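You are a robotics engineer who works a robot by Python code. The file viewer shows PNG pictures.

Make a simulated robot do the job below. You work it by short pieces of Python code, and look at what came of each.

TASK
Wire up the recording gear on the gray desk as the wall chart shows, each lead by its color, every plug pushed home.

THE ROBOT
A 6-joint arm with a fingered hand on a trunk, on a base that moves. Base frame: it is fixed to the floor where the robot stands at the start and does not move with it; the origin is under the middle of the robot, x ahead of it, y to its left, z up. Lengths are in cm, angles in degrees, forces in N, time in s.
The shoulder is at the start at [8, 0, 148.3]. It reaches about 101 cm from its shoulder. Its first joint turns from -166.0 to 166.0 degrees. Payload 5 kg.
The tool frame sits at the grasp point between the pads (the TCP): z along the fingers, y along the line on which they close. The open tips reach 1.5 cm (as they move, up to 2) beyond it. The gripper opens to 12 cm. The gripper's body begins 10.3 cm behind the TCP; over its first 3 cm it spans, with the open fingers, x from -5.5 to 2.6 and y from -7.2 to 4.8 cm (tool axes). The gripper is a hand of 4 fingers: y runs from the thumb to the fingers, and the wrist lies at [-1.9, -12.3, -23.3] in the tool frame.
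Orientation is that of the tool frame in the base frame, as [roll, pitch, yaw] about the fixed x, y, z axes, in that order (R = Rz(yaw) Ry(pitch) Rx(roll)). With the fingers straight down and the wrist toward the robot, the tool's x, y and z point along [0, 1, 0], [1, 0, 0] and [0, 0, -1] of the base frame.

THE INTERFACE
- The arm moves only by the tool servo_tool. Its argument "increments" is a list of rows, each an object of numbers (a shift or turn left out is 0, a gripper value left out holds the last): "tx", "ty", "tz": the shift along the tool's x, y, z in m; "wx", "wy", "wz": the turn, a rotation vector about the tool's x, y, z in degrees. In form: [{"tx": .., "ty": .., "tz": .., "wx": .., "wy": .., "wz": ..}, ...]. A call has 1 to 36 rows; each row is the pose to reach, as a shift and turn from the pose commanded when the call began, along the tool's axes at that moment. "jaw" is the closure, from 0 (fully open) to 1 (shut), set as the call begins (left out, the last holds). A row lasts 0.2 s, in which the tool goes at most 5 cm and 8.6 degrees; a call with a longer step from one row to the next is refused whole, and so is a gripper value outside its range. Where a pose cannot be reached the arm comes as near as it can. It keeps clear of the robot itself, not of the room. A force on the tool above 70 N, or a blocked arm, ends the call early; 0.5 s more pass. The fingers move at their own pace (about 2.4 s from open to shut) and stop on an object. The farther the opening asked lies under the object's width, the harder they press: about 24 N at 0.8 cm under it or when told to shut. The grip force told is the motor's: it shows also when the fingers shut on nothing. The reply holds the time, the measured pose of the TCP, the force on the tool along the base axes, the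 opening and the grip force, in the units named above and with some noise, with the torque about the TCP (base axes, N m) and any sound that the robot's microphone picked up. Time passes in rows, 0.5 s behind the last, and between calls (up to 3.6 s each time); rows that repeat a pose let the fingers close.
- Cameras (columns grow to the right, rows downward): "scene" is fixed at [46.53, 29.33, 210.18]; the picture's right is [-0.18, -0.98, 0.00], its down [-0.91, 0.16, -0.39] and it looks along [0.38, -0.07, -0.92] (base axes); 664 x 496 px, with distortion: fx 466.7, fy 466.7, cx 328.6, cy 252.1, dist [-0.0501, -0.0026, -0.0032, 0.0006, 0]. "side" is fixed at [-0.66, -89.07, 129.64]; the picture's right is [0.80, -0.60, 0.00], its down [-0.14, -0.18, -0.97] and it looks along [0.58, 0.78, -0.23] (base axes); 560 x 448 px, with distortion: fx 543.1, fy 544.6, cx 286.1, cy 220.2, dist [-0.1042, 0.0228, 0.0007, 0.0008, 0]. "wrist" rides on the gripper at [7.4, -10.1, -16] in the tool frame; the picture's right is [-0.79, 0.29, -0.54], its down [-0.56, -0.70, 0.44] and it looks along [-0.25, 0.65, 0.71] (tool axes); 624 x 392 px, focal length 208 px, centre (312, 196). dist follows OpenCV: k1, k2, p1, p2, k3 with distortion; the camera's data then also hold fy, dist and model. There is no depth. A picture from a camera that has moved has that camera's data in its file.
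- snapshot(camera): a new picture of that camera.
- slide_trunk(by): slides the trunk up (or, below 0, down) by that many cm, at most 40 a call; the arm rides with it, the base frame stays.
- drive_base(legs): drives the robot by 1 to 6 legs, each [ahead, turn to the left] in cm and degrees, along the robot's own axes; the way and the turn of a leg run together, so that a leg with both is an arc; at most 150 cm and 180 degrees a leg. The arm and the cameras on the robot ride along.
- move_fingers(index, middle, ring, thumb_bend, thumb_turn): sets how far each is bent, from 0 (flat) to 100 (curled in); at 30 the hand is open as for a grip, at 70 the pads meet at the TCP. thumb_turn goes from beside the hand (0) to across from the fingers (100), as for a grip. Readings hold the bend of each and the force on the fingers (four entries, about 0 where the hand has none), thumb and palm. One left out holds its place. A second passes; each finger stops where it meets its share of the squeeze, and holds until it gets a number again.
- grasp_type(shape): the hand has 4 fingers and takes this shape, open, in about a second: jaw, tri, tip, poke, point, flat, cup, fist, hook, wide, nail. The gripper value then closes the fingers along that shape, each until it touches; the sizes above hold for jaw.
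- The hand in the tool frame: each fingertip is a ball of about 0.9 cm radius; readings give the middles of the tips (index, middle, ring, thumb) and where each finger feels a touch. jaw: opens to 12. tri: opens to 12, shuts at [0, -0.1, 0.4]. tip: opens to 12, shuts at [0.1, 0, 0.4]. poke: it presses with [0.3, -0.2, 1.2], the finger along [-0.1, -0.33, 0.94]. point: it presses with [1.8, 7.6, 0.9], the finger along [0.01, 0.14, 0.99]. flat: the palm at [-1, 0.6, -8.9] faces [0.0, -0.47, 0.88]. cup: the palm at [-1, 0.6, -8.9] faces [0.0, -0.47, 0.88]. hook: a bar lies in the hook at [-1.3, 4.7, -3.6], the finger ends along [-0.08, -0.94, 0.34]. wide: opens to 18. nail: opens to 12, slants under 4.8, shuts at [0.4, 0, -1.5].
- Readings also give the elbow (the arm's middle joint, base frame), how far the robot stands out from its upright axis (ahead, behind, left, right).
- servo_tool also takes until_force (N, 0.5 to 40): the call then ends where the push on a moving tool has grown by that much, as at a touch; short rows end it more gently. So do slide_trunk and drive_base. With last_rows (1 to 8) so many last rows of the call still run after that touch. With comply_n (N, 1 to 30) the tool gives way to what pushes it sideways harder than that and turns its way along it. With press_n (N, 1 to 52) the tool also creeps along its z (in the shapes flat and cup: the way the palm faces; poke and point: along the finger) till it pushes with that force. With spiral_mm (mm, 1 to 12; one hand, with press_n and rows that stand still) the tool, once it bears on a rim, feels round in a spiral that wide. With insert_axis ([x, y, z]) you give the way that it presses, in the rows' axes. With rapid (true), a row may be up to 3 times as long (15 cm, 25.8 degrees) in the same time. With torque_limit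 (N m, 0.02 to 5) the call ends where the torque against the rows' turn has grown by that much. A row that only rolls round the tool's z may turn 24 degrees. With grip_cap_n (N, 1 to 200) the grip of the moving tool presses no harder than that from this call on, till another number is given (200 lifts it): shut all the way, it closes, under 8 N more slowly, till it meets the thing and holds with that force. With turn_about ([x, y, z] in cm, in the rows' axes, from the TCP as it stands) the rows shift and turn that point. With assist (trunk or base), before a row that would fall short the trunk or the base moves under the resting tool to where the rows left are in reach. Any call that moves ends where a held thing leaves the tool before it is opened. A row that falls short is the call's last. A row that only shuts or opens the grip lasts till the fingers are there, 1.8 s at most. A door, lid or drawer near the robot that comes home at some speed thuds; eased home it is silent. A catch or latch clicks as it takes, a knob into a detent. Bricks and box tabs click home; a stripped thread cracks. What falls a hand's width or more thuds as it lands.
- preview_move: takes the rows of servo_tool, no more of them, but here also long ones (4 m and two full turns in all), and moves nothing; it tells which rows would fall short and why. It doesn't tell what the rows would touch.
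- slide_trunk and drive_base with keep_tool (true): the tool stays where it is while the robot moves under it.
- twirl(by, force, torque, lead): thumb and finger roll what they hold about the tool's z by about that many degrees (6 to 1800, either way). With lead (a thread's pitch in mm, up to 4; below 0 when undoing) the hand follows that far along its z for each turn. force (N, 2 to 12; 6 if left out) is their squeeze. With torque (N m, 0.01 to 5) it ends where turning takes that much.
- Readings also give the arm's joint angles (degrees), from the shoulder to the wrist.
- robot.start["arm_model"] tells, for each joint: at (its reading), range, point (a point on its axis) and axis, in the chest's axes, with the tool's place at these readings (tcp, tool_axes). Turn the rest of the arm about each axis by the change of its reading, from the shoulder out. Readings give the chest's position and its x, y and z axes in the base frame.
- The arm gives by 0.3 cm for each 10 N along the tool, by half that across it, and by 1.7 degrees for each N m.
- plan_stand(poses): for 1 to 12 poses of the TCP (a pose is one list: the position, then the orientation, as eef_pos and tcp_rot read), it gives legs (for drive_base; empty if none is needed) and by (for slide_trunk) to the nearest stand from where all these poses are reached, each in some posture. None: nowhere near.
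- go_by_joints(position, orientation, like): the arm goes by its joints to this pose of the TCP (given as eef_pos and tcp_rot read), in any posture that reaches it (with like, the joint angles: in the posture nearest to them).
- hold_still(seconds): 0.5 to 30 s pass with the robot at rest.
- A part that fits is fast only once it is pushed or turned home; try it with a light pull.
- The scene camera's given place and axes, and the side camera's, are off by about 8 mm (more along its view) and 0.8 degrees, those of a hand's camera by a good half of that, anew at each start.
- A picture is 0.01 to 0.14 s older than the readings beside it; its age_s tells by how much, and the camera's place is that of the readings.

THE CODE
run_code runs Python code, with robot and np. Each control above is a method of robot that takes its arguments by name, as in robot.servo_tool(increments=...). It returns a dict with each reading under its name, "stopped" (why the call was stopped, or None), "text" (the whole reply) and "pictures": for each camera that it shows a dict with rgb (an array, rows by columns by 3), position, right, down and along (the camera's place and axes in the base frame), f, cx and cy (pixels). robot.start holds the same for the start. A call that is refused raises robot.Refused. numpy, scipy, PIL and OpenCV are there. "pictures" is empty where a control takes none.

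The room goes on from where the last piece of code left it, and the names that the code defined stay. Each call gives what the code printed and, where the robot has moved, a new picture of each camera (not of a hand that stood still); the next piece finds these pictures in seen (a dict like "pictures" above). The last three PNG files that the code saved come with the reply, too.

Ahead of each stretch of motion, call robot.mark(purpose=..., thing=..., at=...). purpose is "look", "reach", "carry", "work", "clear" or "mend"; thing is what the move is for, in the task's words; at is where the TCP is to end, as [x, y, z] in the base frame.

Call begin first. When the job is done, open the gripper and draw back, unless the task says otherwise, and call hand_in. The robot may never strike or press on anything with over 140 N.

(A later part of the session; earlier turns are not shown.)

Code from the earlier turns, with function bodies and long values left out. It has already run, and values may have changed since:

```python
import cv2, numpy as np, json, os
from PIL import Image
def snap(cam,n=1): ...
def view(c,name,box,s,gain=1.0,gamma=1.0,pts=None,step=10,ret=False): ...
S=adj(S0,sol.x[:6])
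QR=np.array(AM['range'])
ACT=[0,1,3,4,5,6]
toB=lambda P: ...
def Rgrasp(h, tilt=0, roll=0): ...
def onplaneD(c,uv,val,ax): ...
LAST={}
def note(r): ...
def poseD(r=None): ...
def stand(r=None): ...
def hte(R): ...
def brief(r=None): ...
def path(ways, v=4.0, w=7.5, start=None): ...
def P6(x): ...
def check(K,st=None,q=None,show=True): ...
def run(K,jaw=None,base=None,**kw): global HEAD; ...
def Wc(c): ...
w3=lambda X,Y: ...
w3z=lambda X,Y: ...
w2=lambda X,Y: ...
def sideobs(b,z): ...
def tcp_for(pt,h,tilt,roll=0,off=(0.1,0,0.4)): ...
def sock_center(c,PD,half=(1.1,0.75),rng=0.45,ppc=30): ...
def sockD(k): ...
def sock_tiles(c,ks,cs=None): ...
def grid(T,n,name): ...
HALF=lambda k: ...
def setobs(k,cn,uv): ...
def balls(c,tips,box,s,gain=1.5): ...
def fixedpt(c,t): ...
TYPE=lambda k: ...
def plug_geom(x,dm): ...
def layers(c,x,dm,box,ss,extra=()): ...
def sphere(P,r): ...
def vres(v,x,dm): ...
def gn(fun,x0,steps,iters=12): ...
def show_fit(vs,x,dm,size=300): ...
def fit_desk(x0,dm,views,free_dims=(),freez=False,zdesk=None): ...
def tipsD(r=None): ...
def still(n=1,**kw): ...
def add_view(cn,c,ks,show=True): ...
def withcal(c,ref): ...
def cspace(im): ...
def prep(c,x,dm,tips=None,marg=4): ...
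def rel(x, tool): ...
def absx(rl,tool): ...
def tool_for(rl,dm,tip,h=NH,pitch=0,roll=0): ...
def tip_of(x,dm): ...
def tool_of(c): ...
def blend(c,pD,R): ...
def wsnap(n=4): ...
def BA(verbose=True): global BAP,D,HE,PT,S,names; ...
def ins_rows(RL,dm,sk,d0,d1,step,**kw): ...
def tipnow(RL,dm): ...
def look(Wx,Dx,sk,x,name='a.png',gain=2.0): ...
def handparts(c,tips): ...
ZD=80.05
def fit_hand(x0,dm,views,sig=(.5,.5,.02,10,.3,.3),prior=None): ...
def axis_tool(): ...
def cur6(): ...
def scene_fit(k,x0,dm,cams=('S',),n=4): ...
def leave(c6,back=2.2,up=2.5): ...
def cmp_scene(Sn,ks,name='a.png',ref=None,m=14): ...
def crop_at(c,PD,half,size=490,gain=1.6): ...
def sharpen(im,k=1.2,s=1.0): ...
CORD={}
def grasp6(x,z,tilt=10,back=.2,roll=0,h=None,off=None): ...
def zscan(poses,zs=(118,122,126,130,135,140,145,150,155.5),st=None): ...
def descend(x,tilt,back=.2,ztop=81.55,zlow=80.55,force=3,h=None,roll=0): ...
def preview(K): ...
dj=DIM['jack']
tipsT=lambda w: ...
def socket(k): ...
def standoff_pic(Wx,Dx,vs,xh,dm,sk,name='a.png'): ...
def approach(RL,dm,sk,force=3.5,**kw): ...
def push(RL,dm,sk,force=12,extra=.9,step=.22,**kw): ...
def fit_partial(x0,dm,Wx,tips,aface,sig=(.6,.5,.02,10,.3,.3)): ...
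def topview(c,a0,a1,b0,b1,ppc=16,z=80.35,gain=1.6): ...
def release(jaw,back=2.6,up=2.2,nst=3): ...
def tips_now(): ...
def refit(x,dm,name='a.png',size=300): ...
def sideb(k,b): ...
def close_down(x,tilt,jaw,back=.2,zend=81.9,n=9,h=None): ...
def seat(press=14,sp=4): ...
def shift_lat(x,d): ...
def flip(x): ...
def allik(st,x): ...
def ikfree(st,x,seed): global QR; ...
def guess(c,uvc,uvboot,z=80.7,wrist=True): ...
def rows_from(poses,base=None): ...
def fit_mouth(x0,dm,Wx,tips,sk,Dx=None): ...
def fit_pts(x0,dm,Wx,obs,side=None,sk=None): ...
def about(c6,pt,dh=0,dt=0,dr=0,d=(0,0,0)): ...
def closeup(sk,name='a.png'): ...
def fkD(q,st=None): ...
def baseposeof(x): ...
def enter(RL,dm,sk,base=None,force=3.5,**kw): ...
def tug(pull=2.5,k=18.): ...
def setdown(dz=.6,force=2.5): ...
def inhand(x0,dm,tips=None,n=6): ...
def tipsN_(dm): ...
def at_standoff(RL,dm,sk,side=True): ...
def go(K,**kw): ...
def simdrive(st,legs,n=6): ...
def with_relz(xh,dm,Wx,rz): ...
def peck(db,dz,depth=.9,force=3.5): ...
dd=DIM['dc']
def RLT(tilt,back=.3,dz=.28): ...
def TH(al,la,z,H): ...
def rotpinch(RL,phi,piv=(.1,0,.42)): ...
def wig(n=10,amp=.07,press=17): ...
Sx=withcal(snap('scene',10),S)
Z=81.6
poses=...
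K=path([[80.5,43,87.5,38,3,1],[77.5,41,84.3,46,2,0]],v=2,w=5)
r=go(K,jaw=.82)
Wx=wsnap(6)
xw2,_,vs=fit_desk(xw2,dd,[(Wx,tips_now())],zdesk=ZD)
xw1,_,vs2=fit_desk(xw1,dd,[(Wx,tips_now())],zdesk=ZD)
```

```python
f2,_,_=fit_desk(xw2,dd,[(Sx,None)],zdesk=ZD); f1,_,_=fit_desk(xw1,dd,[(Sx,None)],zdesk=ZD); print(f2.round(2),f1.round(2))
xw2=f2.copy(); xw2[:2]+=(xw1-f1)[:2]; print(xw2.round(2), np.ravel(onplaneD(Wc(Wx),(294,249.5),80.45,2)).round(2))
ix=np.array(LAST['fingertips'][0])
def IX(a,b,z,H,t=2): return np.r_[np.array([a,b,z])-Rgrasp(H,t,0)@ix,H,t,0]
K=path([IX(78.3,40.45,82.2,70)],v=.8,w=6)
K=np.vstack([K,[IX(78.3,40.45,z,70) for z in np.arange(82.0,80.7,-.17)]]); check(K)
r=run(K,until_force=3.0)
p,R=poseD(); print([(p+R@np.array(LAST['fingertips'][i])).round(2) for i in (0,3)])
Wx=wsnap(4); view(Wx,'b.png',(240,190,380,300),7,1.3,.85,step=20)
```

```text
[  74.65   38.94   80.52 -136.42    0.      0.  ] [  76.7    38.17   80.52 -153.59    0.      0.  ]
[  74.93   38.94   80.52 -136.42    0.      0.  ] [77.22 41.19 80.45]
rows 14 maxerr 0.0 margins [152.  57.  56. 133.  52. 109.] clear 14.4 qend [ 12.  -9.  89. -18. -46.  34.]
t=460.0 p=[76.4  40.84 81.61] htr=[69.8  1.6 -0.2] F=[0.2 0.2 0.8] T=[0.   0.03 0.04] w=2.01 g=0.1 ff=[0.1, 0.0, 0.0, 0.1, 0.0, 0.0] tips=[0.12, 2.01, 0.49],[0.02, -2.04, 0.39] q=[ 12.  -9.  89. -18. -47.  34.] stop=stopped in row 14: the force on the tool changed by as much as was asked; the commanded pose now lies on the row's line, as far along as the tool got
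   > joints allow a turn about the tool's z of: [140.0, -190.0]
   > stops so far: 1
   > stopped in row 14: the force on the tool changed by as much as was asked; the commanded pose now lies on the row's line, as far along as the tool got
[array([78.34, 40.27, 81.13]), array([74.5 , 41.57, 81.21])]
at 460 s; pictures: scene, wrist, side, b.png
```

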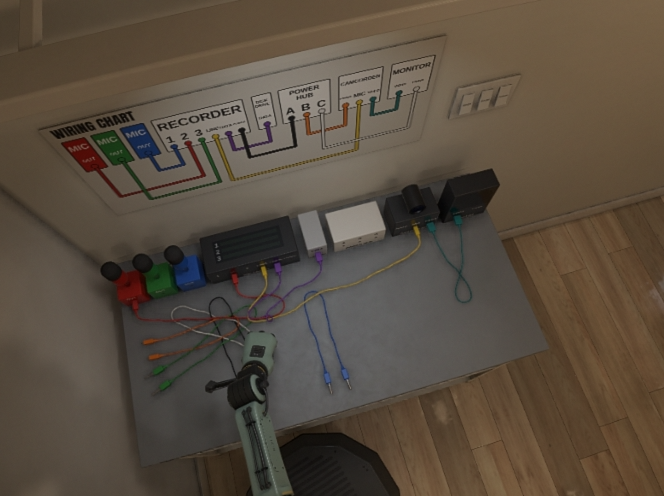

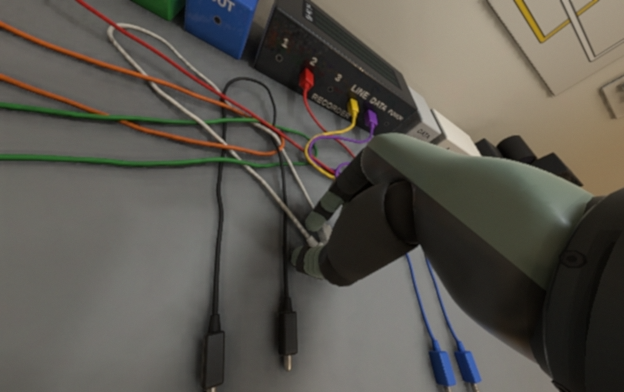

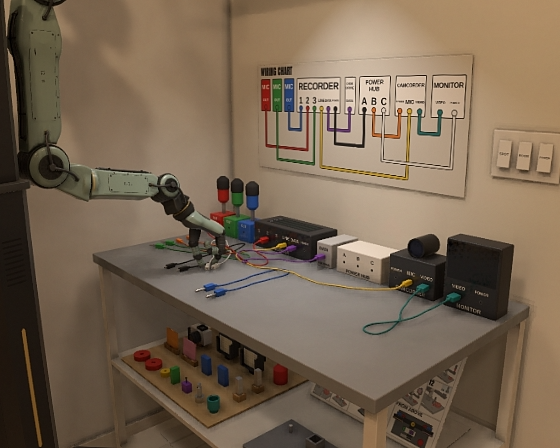

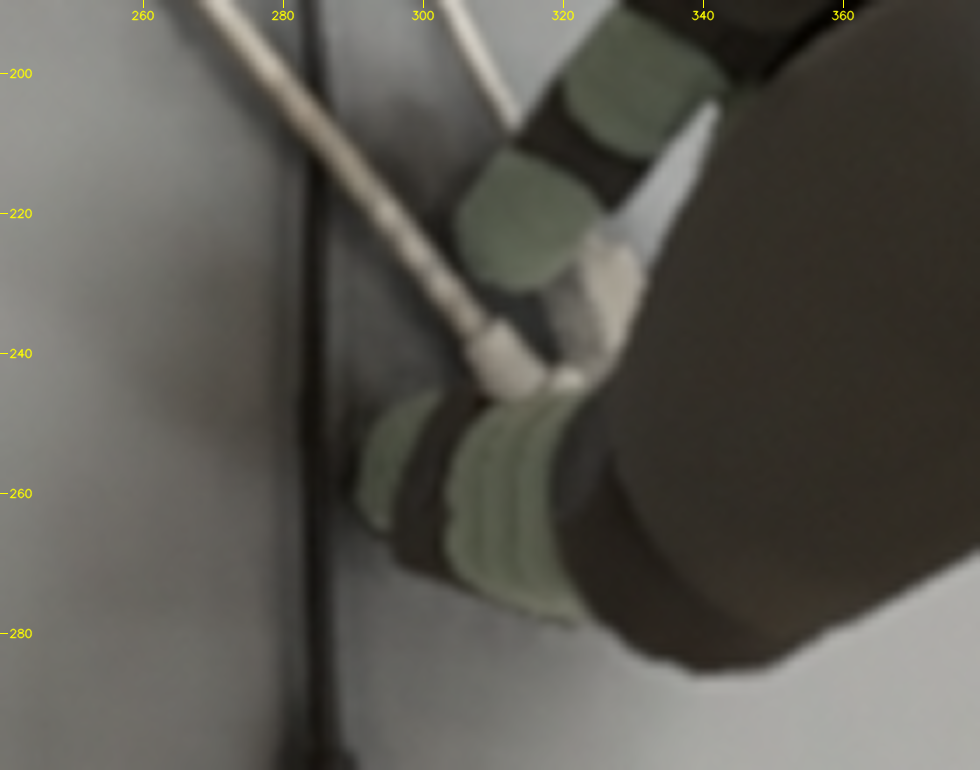

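```python
z=81.25
K=path([IX(78.15,39.1,z,62),IX(77.4,38.1,z,53),IX(76.4,37.65,z,44)],v=.6,w=4)
r=run(K,until_force=4.0)
Wx=wsnap(4); xw2n,_,vs=fit_desk(xw2,dd,[(Wx,tips_now())],zdesk=ZD); print(xw2n.round(2), rel(xw2n,tool_of(Wx))[0].round(2))
grid(show_fit(vs,xw2n,dd,400),1,'a.png'); view(Wx,'b.png',(240,190,380,300),7,1.3,.85,step=20)
```

```text
t=462.1 p=[74.68 39.   81.81] htr=[44.3  2.2  0. ] F=[ 0.6 -0.3 -0.2] T=[-0.   -0.02  0.  ] w=2.01 g=0.0 ff=[0.0, 0.1, 0.0, 0.1, 0.0, 0.0] tips=[0.12, 2.01, 0.49],[0.02, -2.04, 0.39] q=[  6.  -8.  89. -34. -61.  68.] stop=None
   > joints allow a turn about the tool's z of: [120.0, -210.0]
   > stops so far: 1
[  74.92   38.89   80.52 -138.5     0.      0.  ] [0.03 0.18 1.27]
at 462 s; pictures: scene, wrist, side, a.png, b.png
```

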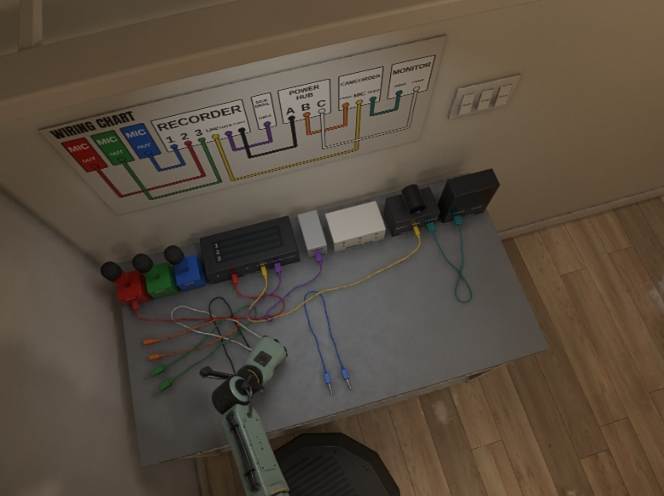

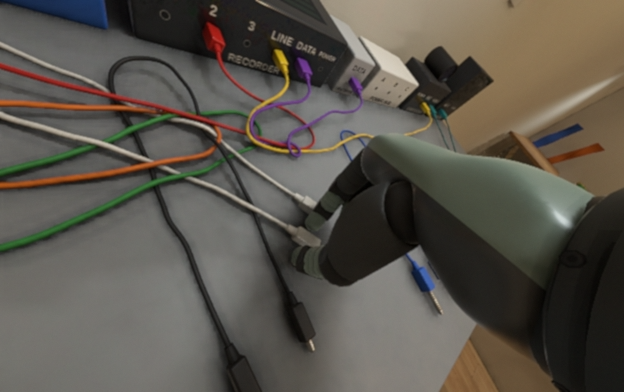

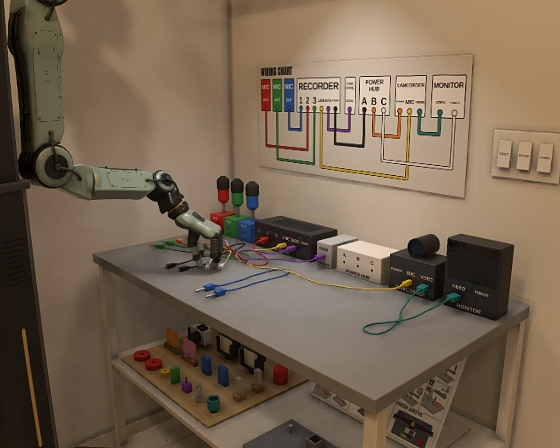

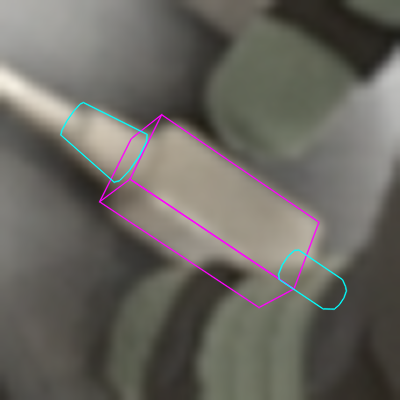

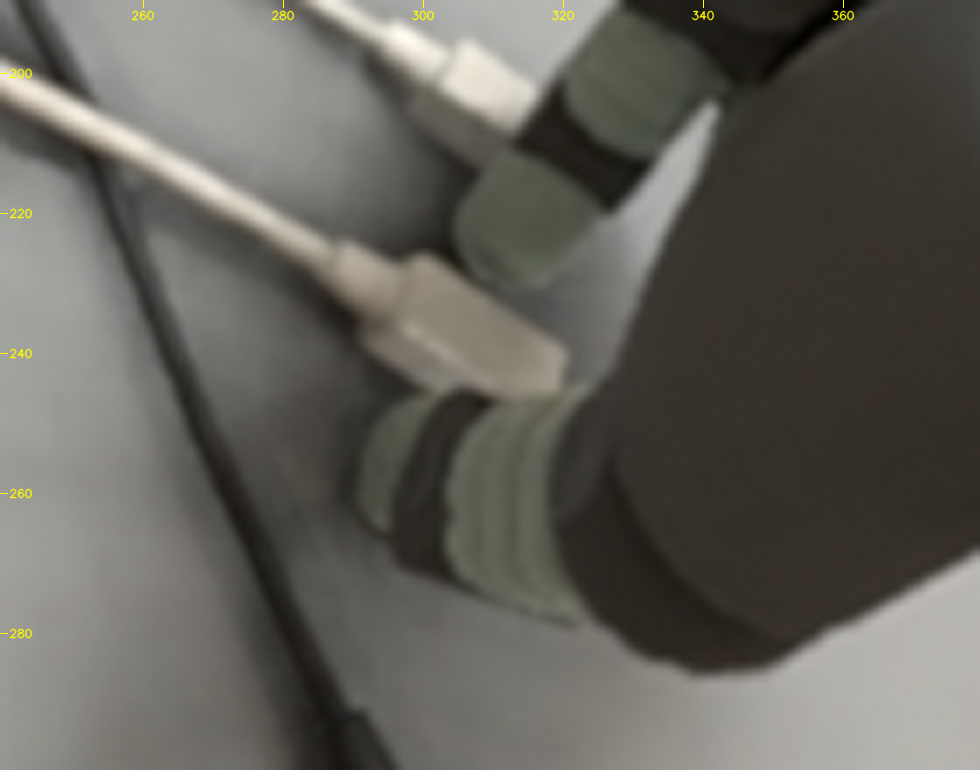

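```python
r=setdown(.6,2.5)
r=still(3,jaw=1.0,press_n=3,grip_cap_n=10)
Wx=wsnap(4); view(Wx,'b.png',(240,190,380,300),6,1.3,.85,step=20)
```

```text
t=463.2 p=[74.87 39.03 81.56] htr=[44.3  2.2  0. ] F=[-0.3 -0.4  0.2] T=[-0.03 -0.03  0.03] w=2.01 g=0.1 ff=[0.7, 0.1, 0.1, 0.0, 0.1, 0.0] tips=[0.12, 2.01, 0.49],[0.02, -2.04, 0.39] q=[  6.  -8.  88. -34. -60.  68.] stop=stopped in row 3: the force on the tool changed by as much as was asked; the commanded pose now lies on the row's line, as far along as the tool got
   > touch: [[0.49, 2.17, 1.66], -, -, -]
   > joints allow a turn about the tool's z of: [120.0, -210.0]
   > stops so far: 1
   > stopped in row 3: the force on the tool changed by as much as was asked; the commanded pose now lies on the row's line, as far along as the tool got
t=465.2 p=[74.92 39.04 81.53] htr=[44.2  2.2 -0.1] F=[-0.9 -0.5  3. ] T=[-0.02 -0.03 -0.02] w=0.74 g=10.2 ff=[12.4, 0.0, 0.1, 0.0, 9.5, 0.0] tips=[0.16, 1.19, 0.42],[-0.02, -1.46, 0.26] q=[  6.  -8.  88. -34. -60.  68.] stop=None
   > mean force: [0.32, -0.32, 2.62]
   > touch: [[0.31, 0.79, 0.66], -, -, [0.0, -0.55, 0.39]]
   > joints allow a turn about the tool's z of: [120.0, -210.0]
   > stops so far: 1
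at 465 s; pictures: scene, wrist, side, b.png
```

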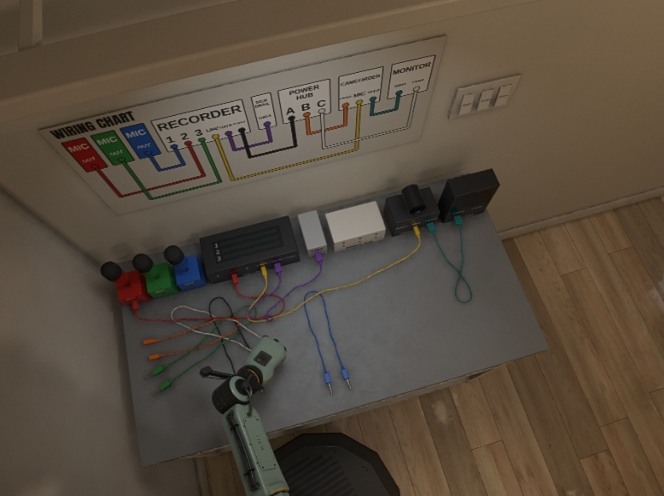

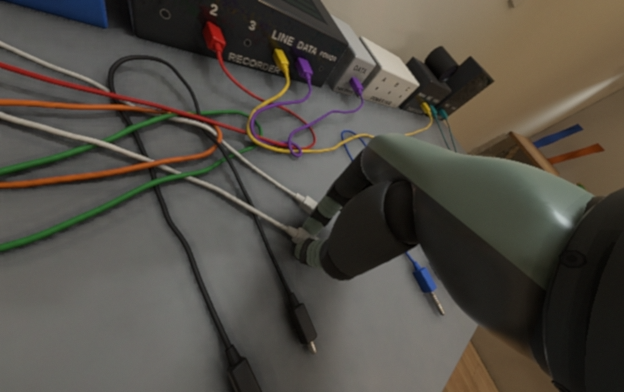

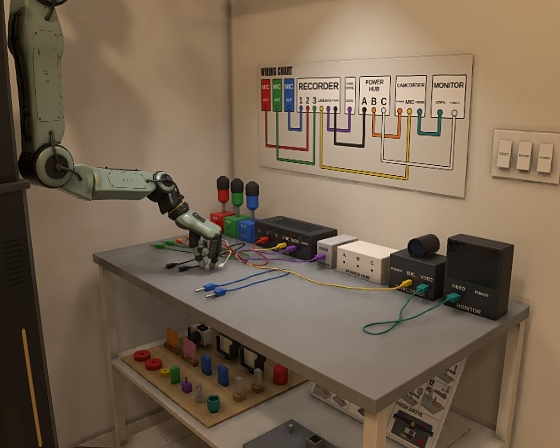

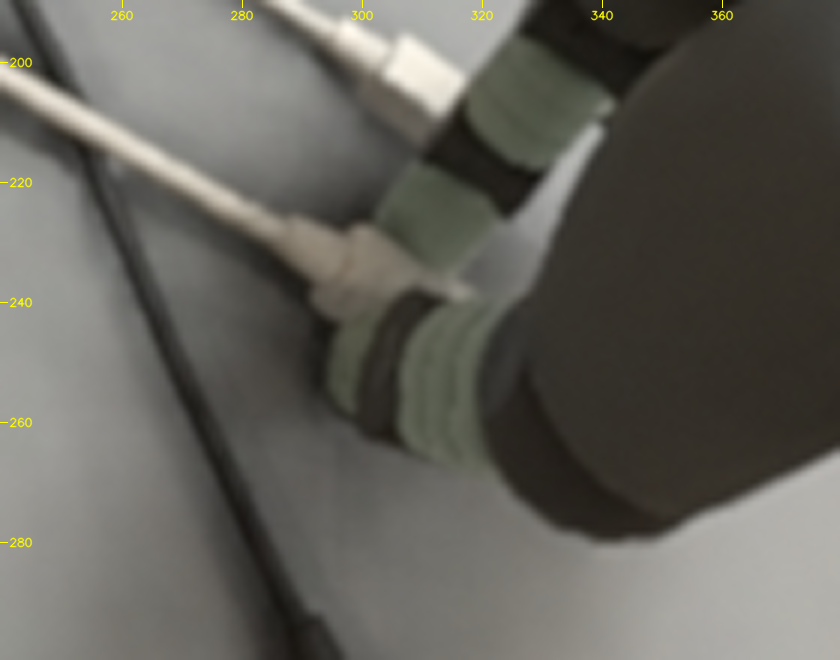

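```python
c6=cur6()
robot.mark(purpose='carry',thing='white plug over the black cords (undoing the weave)',at=toB([73.2,54.6,81.6]).round(1).tolist())
K=path([c6+[0,.1,1.5,0,0,0],[73.6,43.5,85,24,2,0],[72.8,49.5,85.2,0,2,0],[73.2,54.2,83.6,-17,2,0],[73.2,54.6,82.1,-19,2,0]],v=2,w=6)
r=go(K)
if r is not None and r['gripper_width']>.4:
    r=setdown(.9,2.5)
Wx=wsnap(4); view(Wx,'b.png',(150,100,450,330),4,1.3,.85,step=20)
```

```text
rows 14 maxerr 0.0 margins [147.  58.  53. 127.   9.  29.] clear 10.9 qend [ -17.   20.   55.  -24. -103.  143.]
t=468.5 p=[73.13 54.59 82.1 ] htr=[-19.    1.6   0.1] F=[ 0.  -0.6 -0.2] T=[0.   0.03 0.  ] w=0.74 g=9.8 ff=[9.3, 0.0, 0.0, 0.0, 9.4, 0.0] tips=[0.16, 1.19, 0.42],[-0.02, -1.46, 0.26] q=[ -17.   19.   55.  -23. -103.  143.] stop=None
   > touch: [[0.22, 0.65, 0.46], -, -, [-0.01, -0.59, 0.4]]
   > joints allow a turn about the tool's z of: [30.0, -300.0]
   > stops so far: 1
t=469.8 p=[73.03 54.81 81.61] htr=[-19.1   1.7   0.1] F=[-0.2 -0.7  0.2] T=[-0.01  0.01  0.03] w=0.75 g=9.6 ff=[10.2, 0.1, 0.0, 0.0, 9.7, 0.0] tips=[0.16, 1.19, 0.42],[0.16, -1.44, 0.34] q=[ -17.   20.   53.  -23. -102.  144.] stop=stopped in row 4: the force on the tool changed by as much as was asked; the commanded pose now lies on the row's line, as far along as the tool got
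   > touch: [[0.2, 0.55, 0.51], -, -, [0.07, -0.58, 0.46]]
   > joints allow a turn about the tool's z of: [30.0, -300.0]
   > stops so far: 1
   > stopped in row 4: the force on the tool changed by as much as was asked; the commanded pose now lies on the row's line, as far along as the tool got
at 470 s; pictures: scene, wrist, side, b.png
```

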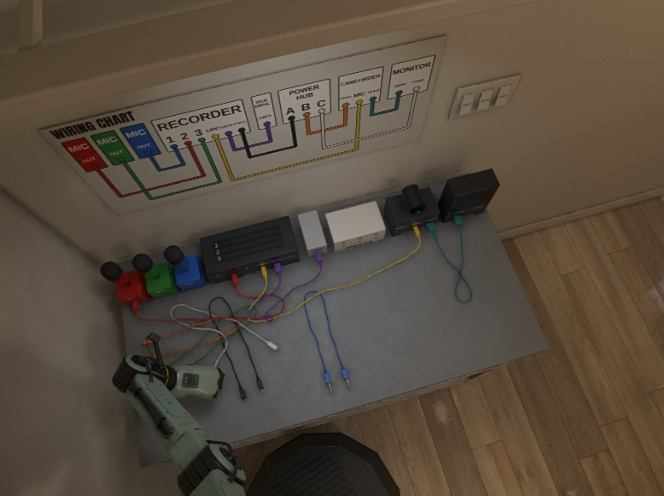

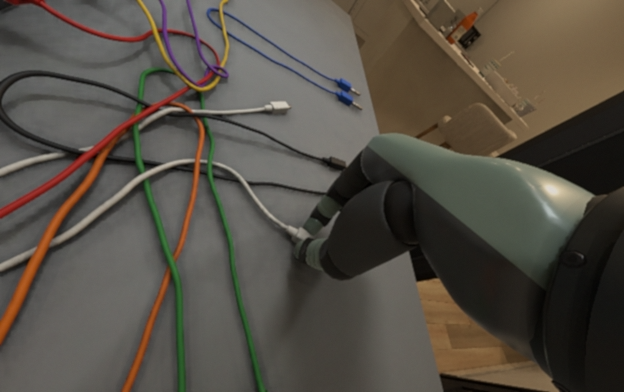

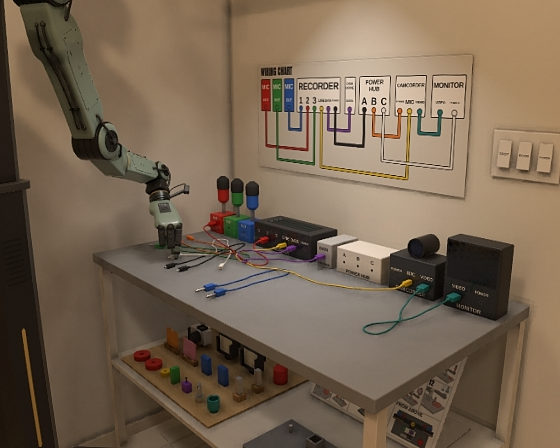

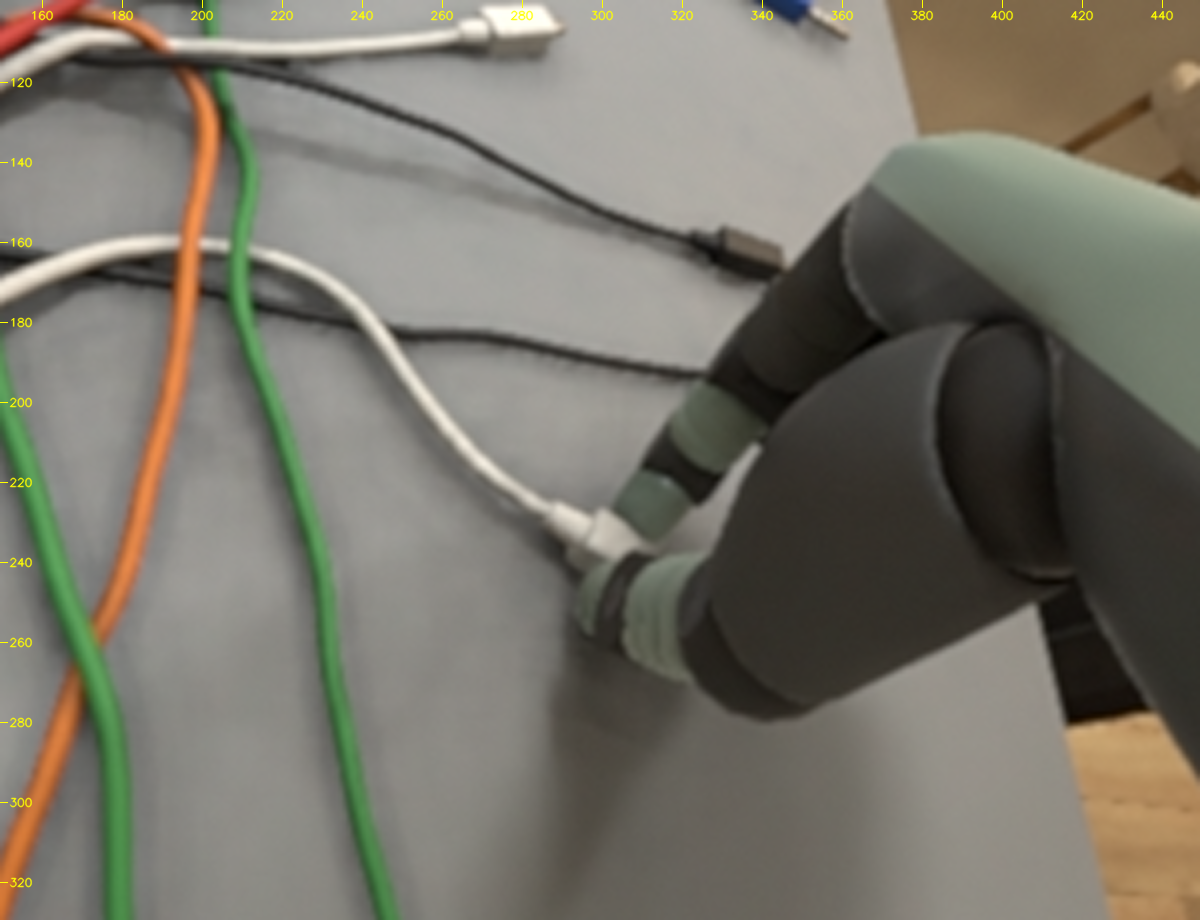

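```python
xg2=np.array([75.5,67.6,80.685,111,0,0]); xg1=np.array([80.1,69,80.685,107,0,0])
c6=cur6(); Hv=grasp6(xg2,83.0,4,back=.6)
robot.mark(purpose='reach',thing='green plug (to undo the weave)',at=toB(grasp6(xg2,81.2,4,0)[:3]).round(1).tolist())
K=np.vstack([[c6,c6+[0,0,.05,0,0,0]],path([c6+[0,0,2.5,3,0,0],[74,57,86,25,3,0],[75.5,63,86,80,4,0],Hv],v=2.5,w=8,start=c6)])
r=go(K,jaw=.78)
xg2,Wx=refit(xg2,dj,'a.png')
Image.fromarray(topview(Wc(Wx),62,98,50,78,ppc=26,z=80.35,gain=1.4)).save('b.png')
```

```text
rows 21 maxerr 0.0 margins [140.  64.  51. 127.   8.  28.] clear 10.1 qend [-15.   0.  83.  -4. -46.  13.]
t=475.5 p=[75.93 66.6  83.61] htr=[111.1   3.7   0. ] F=[ 0.2 -0.1  0. ] T=[-0.05  0.03  0.01] w=2.67 g=0.1 ff=[0.0, 0.0, 0.0, 0.0, 0.1, 0.0] tips=[0.08, 2.17, 0.45],[0.08, -2.41, 0.35] q=[-14.  -0.  84.  -3. -46.  12.] stop=None
   > joints allow a turn about the tool's z of: [120.0, -120.0]
   > stops so far: 1
refit [ 75.13  67.86  80.68 111.91   0.     0.  ] moved [-0.37  0.26  0.91]
at 476 s; pictures: scene, wrist, side, a.png, b.png
```

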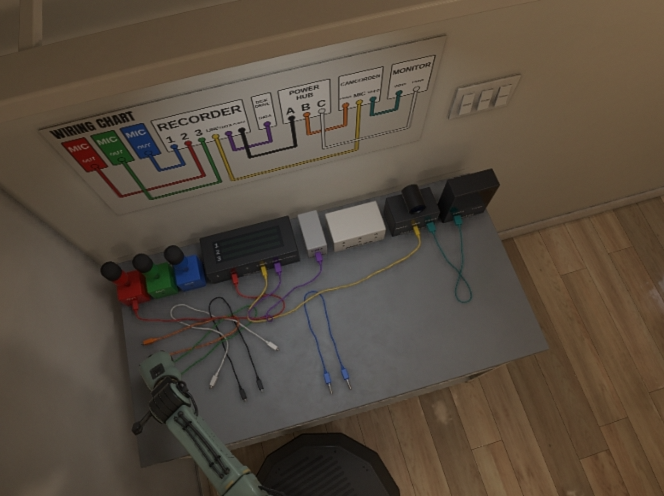

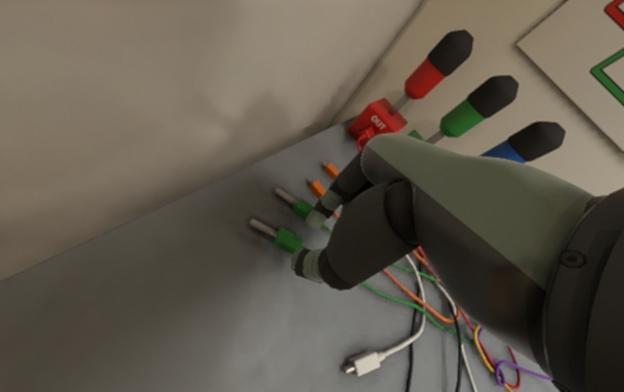

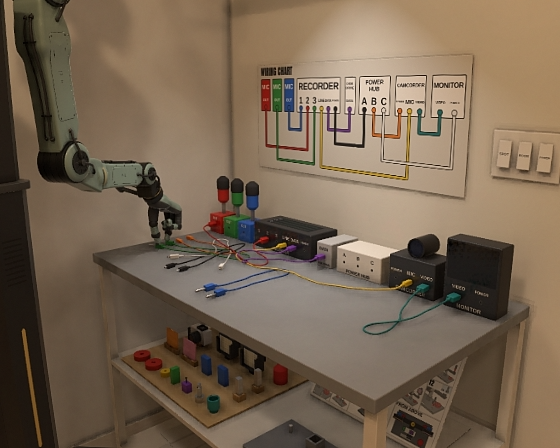

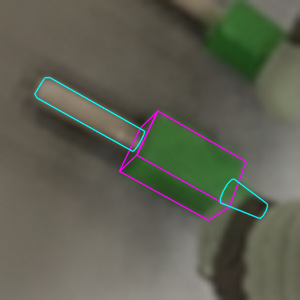

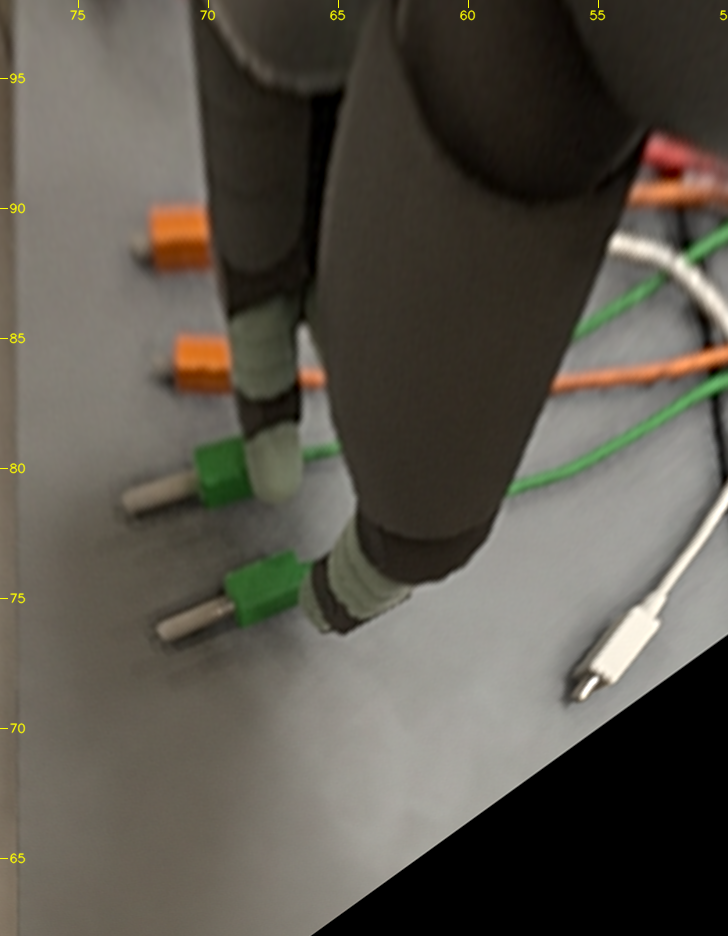

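```python
r=descend(xg2,4,back=.1,ztop=81.75,zlow=80.75)
r=still(3,jaw=1.0,press_n=3,grip_cap_n=10)
Wx=wsnap(4); view(Wx,'b.png',(240,190,380,300),6,1.5,.85,step=20)
def arc(piv,ang,r,h,H,t=4): return [piv[0]+r*np.cos(np.radians(ang)),piv[1]+r*np.sin(np.radians(ang)),81.6+h,H,t,0]
pv=(84.5,44.5); c6=cur6()
K=path([c6+[.2,-.4,2.5,0,0,0],arc(pv,118,22.5,8,120),arc(pv,145,20.5,12,146),arc(pv,175,20.8,11,170),arc(pv,180,22.8,5,173),arc(pv,179.5,23.6,.6,172)],v=2.5,w=7); check(K); print(K[-1])
```

```text
t=478.3 p=[75.3  67.81 81.47] htr=[111.4   4.2  -0.2] F=[-0.8 -0.2  0.5] T=[-0.01  0.02  0.03] w=2.73 g=0.2 ff=[0.7, 0.1, 0.0, 0.0, 0.1, 0.1] tips=[0.08, 2.17, 0.45],[-0.02, -2.38, 0.43] q=[-16.   1.  79.  -4. -42.  14.] stop=stopped in row 11: the force on the tool changed by as much as was asked; the commanded pose now lies on the row's line, as far along as the tool got
   > touch: [[0.39, 2.5, 1.55], -, -, -]
   > joints allow a turn about the tool's z of: [110.0, -110.0]
   > stops so far: 1
   > stopped in row 11: the force on the tool changed by as much as was asked; the commanded pose now lies on the row's line, as far along as the tool got
t=480.4 p=[75.28 67.9  81.54] htr=[111.5   4.2  -0.3] F=[-0.  -0.1  3.2] T=[ 0.03 -0.    0.  ] w=1.09 g=9.8 ff=[11.2, 0.1, 0.0, 0.1, 9.5, 0.0] tips=[0.23, 1.26, 0.46],[0.0, -1.59, 0.28] q=[-16.   1.  79.  -4. -42.  14.] stop=None
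   > mean force: [0.28, -0.38, 3.14]
   > touch: [[0.22, 0.83, 0.67], -, -, [-0.01, -0.83, 0.44]]
   > joints allow a turn about the tool's z of: [110.0, -110.0]
   > stops so far: 1
rows 19 maxerr 0.0 margins [132.  55.  36. 126.  13.  73.] clear 11.5 qend [ 32.  -9.  90.  36. -91. -99.]
[ 60.90089862  44.70594624  82.2        172.           4.
   0.        ]
at 480 s; pictures: scene, wrist, side, b.png
```

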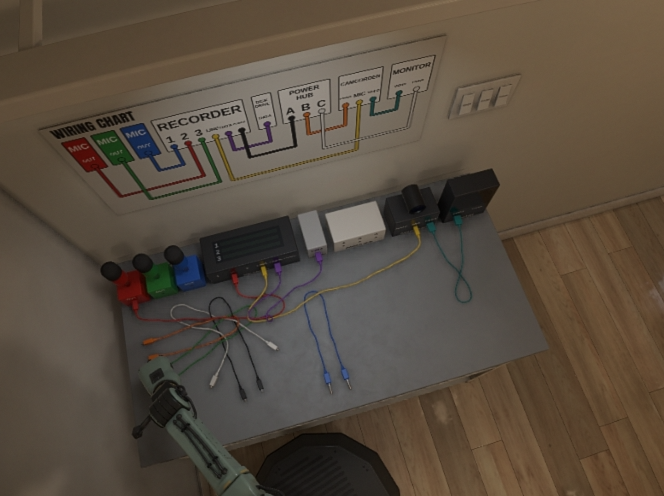

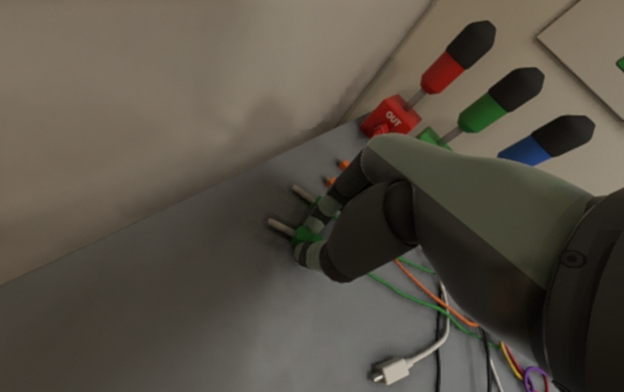

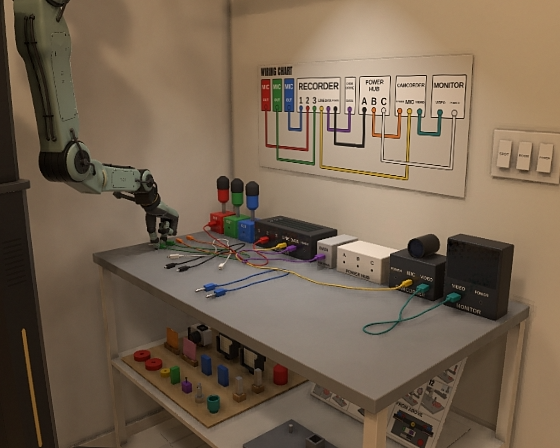

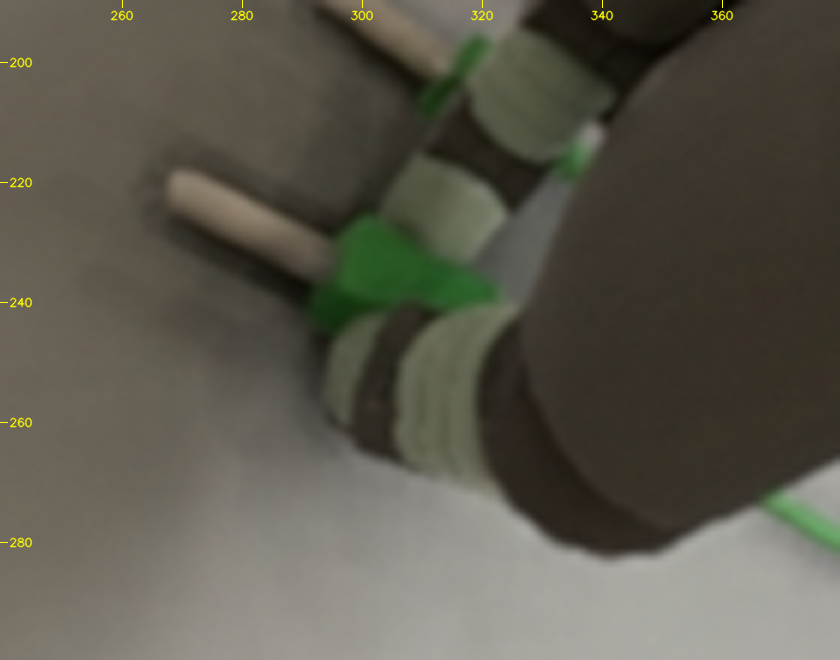

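```python
robot.mark(purpose='carry',thing='green plug into the lane between the black cords (undoing the weave)',at=toB([60.9,44.7,81.6]).round(1).tolist())
K=path([c6+[.2,-.4,2.5,0,0,0],arc(pv,118,22.5,8,120),arc(pv,145,20.5,12,146),arc(pv,175,20.8,11,170),arc(pv,180.5,23.0,4.5,173)],v=2.5,w=7)
r=go(K)
Wx=wsnap(4); Sx=withcal(snap('scene',6),S)
Image.fromarray(np.hstack([topview(Sx,54,98,30,64,ppc=20),topview(Wc(Wx),54,98,30,64,ppc=20,gain=1.3)])).save('a.png')
```

```text
rows 17 maxerr 0.0 margins [132.  55.  36. 126.  13.  76.] clear 11.5 qend [ 32.  -9.  97.  36. -97. -96.]
t=484.2 p=[61.73 44.32 86.23] htr=[173.2   4.2   0. ] F=[-0.1  0.8 -0.2] T=[0.01 0.01 0.  ] w=1.18 g=10.1 ff=[9.3, 0.1, 0.0, 0.0, 9.2, 0.0] tips=[0.23, 1.26, 0.46],[0.0, -1.59, 0.28] q=[ 32.  -9.  97.  36. -97. -96.] stop=None
   > touch: [[0.27, 0.74, 0.52], -, -, [0.09, -0.73, 0.28]]
   > joints allow a turn about the tool's z of: [20.0, -40.0]
   > stops so far: 1
at 484 s; pictures: scene, wrist, side, a.png
```

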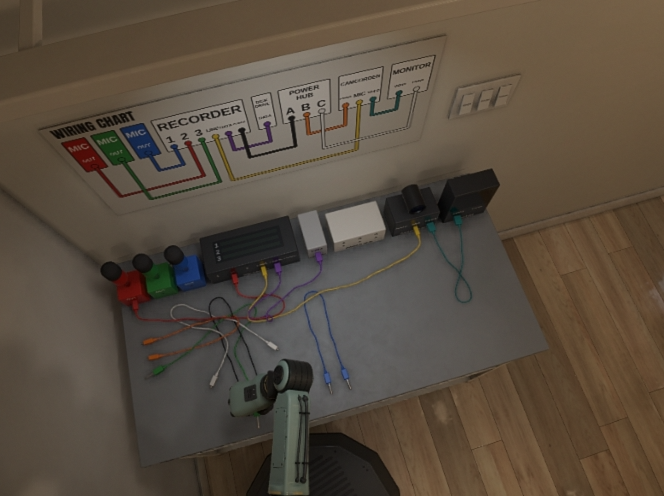

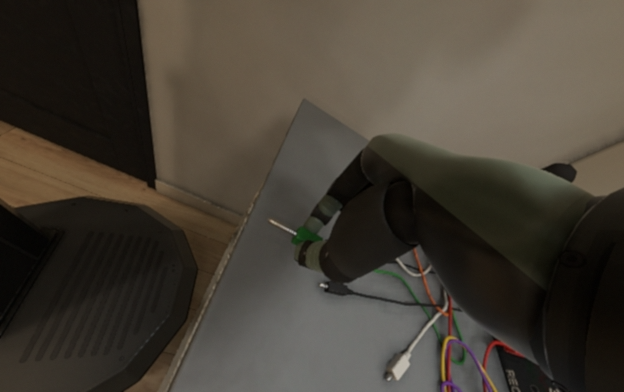

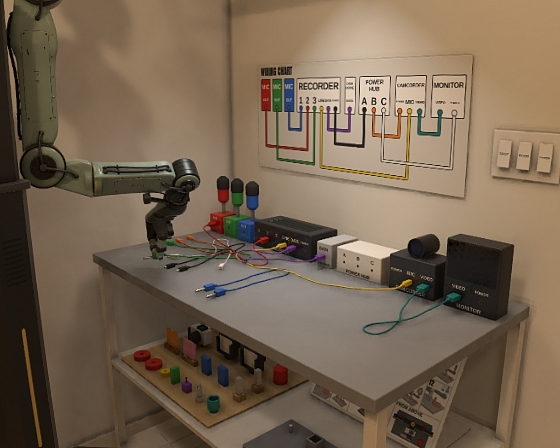

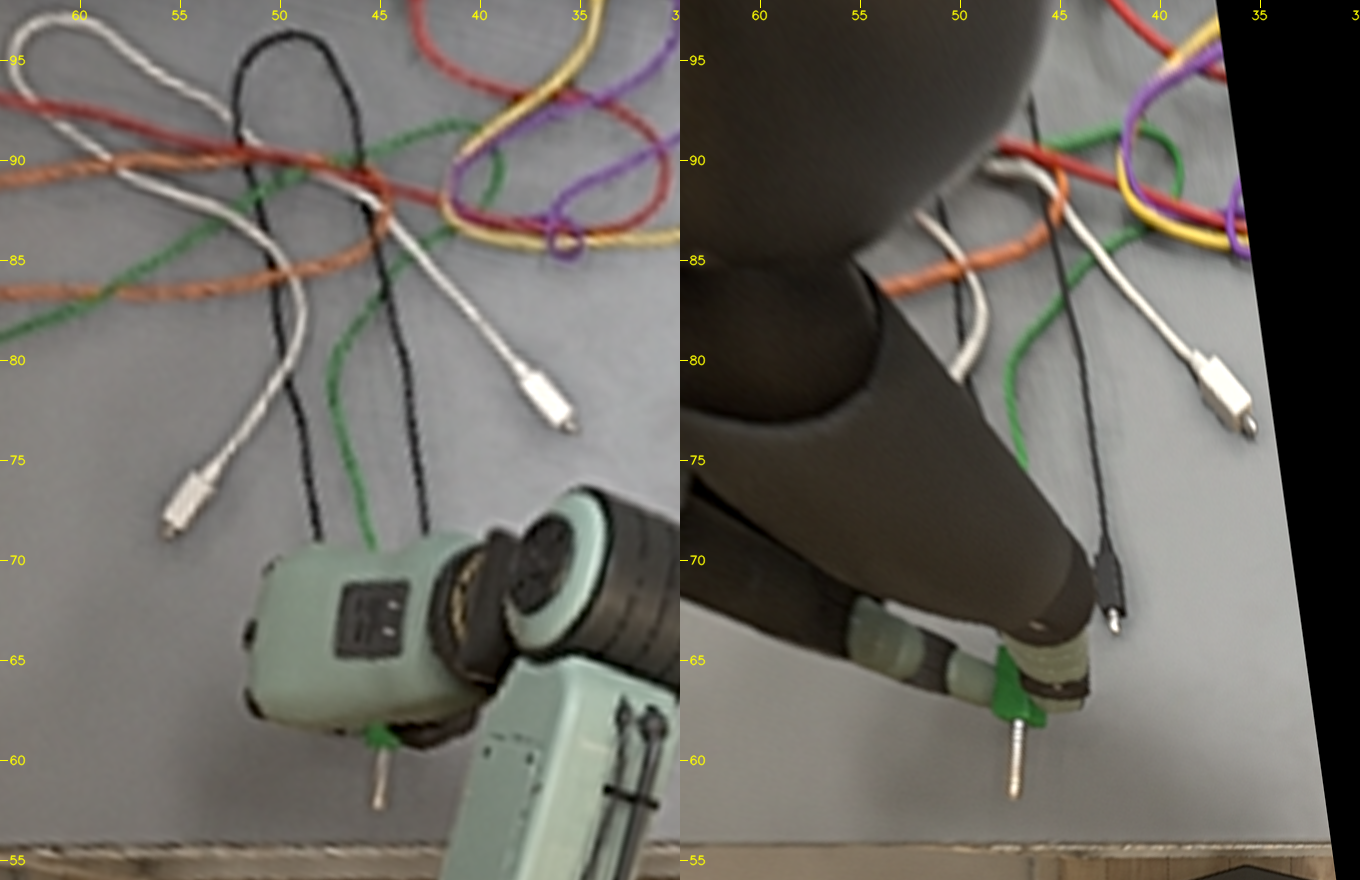

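```python
K=path([[60.7,44.3,82.15,176,4,0]],v=1.2,w=4); r=go(K); r=setdown(.9,2.5)
xg2p=np.r_[cur6()[:2],80.685,cur6()[3],0,0]
c6=cur6(); xg1=np.array([79.9,69.2,80.685,107,0,0]); Hv=grasp6(xg1,83.0,4,back=.6)
robot.mark(purpose='reach',thing='other green plug (to undo the weave)',at=toB(grasp6(xg1,81.2,4,0)[:3]).round(1).tolist())
K=np.vstack([[c6,c6+[0,0,.05,0,0,0]],path([c6+[.2,0,2.5,0,0,0],[67,52,87,152,4,0],[77,64,86.5,117,4,0],Hv],v=3,w=8,start=c6)])
r=go(K,jaw=.8)
xg1,Wx=refit(xg1,dj,'a.png')
Sx=withcal(snap('scene',6),S)
Image.fromarray(np.hstack([topview(Sx,54,98,30,64,ppc=20),topview(Wc(Wx),54,98,44,78,ppc=20,gain=1.3)])).save('b.png')
```

```text
rows 5 maxerr 0.0 margins [132.  57.  51. 128.  18.  69.] clear 15.2 qend [  32.   -8.   89.   35.  -93. -103.]
t=485.4 p=[60.62 43.98 81.93] htr=[175.9   4.   -0.2] F=[-0.6 -0.2  0.2] T=[ 0.01 -0.01 -0.01] w=1.19 g=10.3 ff=[9.4, 0.0, 0.1, 0.0, 9.3, 0.0] tips=[0.23, 1.26, 0.46],[0.0, -1.59, 0.28] q=[  33.   -8.   89.   35.  -93. -103.] stop=None
   > touch: [[0.16, 0.73, 0.5], -, -, [0.03, -0.8, 0.29]]
   > joints allow a turn about the tool's z of: [30.0, -60.0]
   > stops so far: 1
t=486.9 p=[60.66 44.17 81.47] htr=[ 1.759e+02  4.000e+00 -1.000e-01] F=[-0.3 -1.7  0.8] T=[-0.02  0.02  0.  ] w=1.21 g=10.1 ff=[9.8, 0.0, 0.0, 0.0, 9.2, 0.0] tips=[0.23, 1.26, 0.46],[0.07, -1.67, 0.33] q=[  32.   -8.   88.   35.  -92. -103.] stop=stopped in row 5: the force on the tool changed by as much as was asked; the commanded pose now lies on the row's line, as far along as the tool got
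   > touch: [[0.22, 0.67, 0.56], -, -, [0.13, -0.84, 0.32]]
   > joints allow a turn about the tool's z of: [30.0, -70.0]
   > stops so far: 1
   > stopped in row 5: the force on the tool changed by as much as was asked; the commanded pose now lies on the row's line, as far along as the tool got
rows 15 maxerr 0.0 margins [132.  56.  48. 127.  20.  69.] clear 9.7 qend [-15.   7.  75.  -7. -45.  18.]
t=491.2 p=[79.93 68.8  83.49] htr=[1.071e+02 3.900e+00 1.000e-01] F=[-0.1 -0.1  0.2] T=[-0.01 -0.01 -0.02] w=2.61 g=0.0 ff=[0.0, 0.1, 0.0, 0.0, 0.0, 0.0] tips=[0.08, 2.12, 0.54],[0.06, -2.22, 0.32] q=[-15.   6.  76.  -8. -46.  19.] stop=None
   > joints allow a turn about the tool's z of: [100.0, -100.0]
   > stops so far: 1
refit [ 79.68  69.14  80.68 106.77   0.     0.  ] moved [-0.22 -0.06 -0.23]
at 491 s; pictures: scene, wrist, side, a.png, b.png
```

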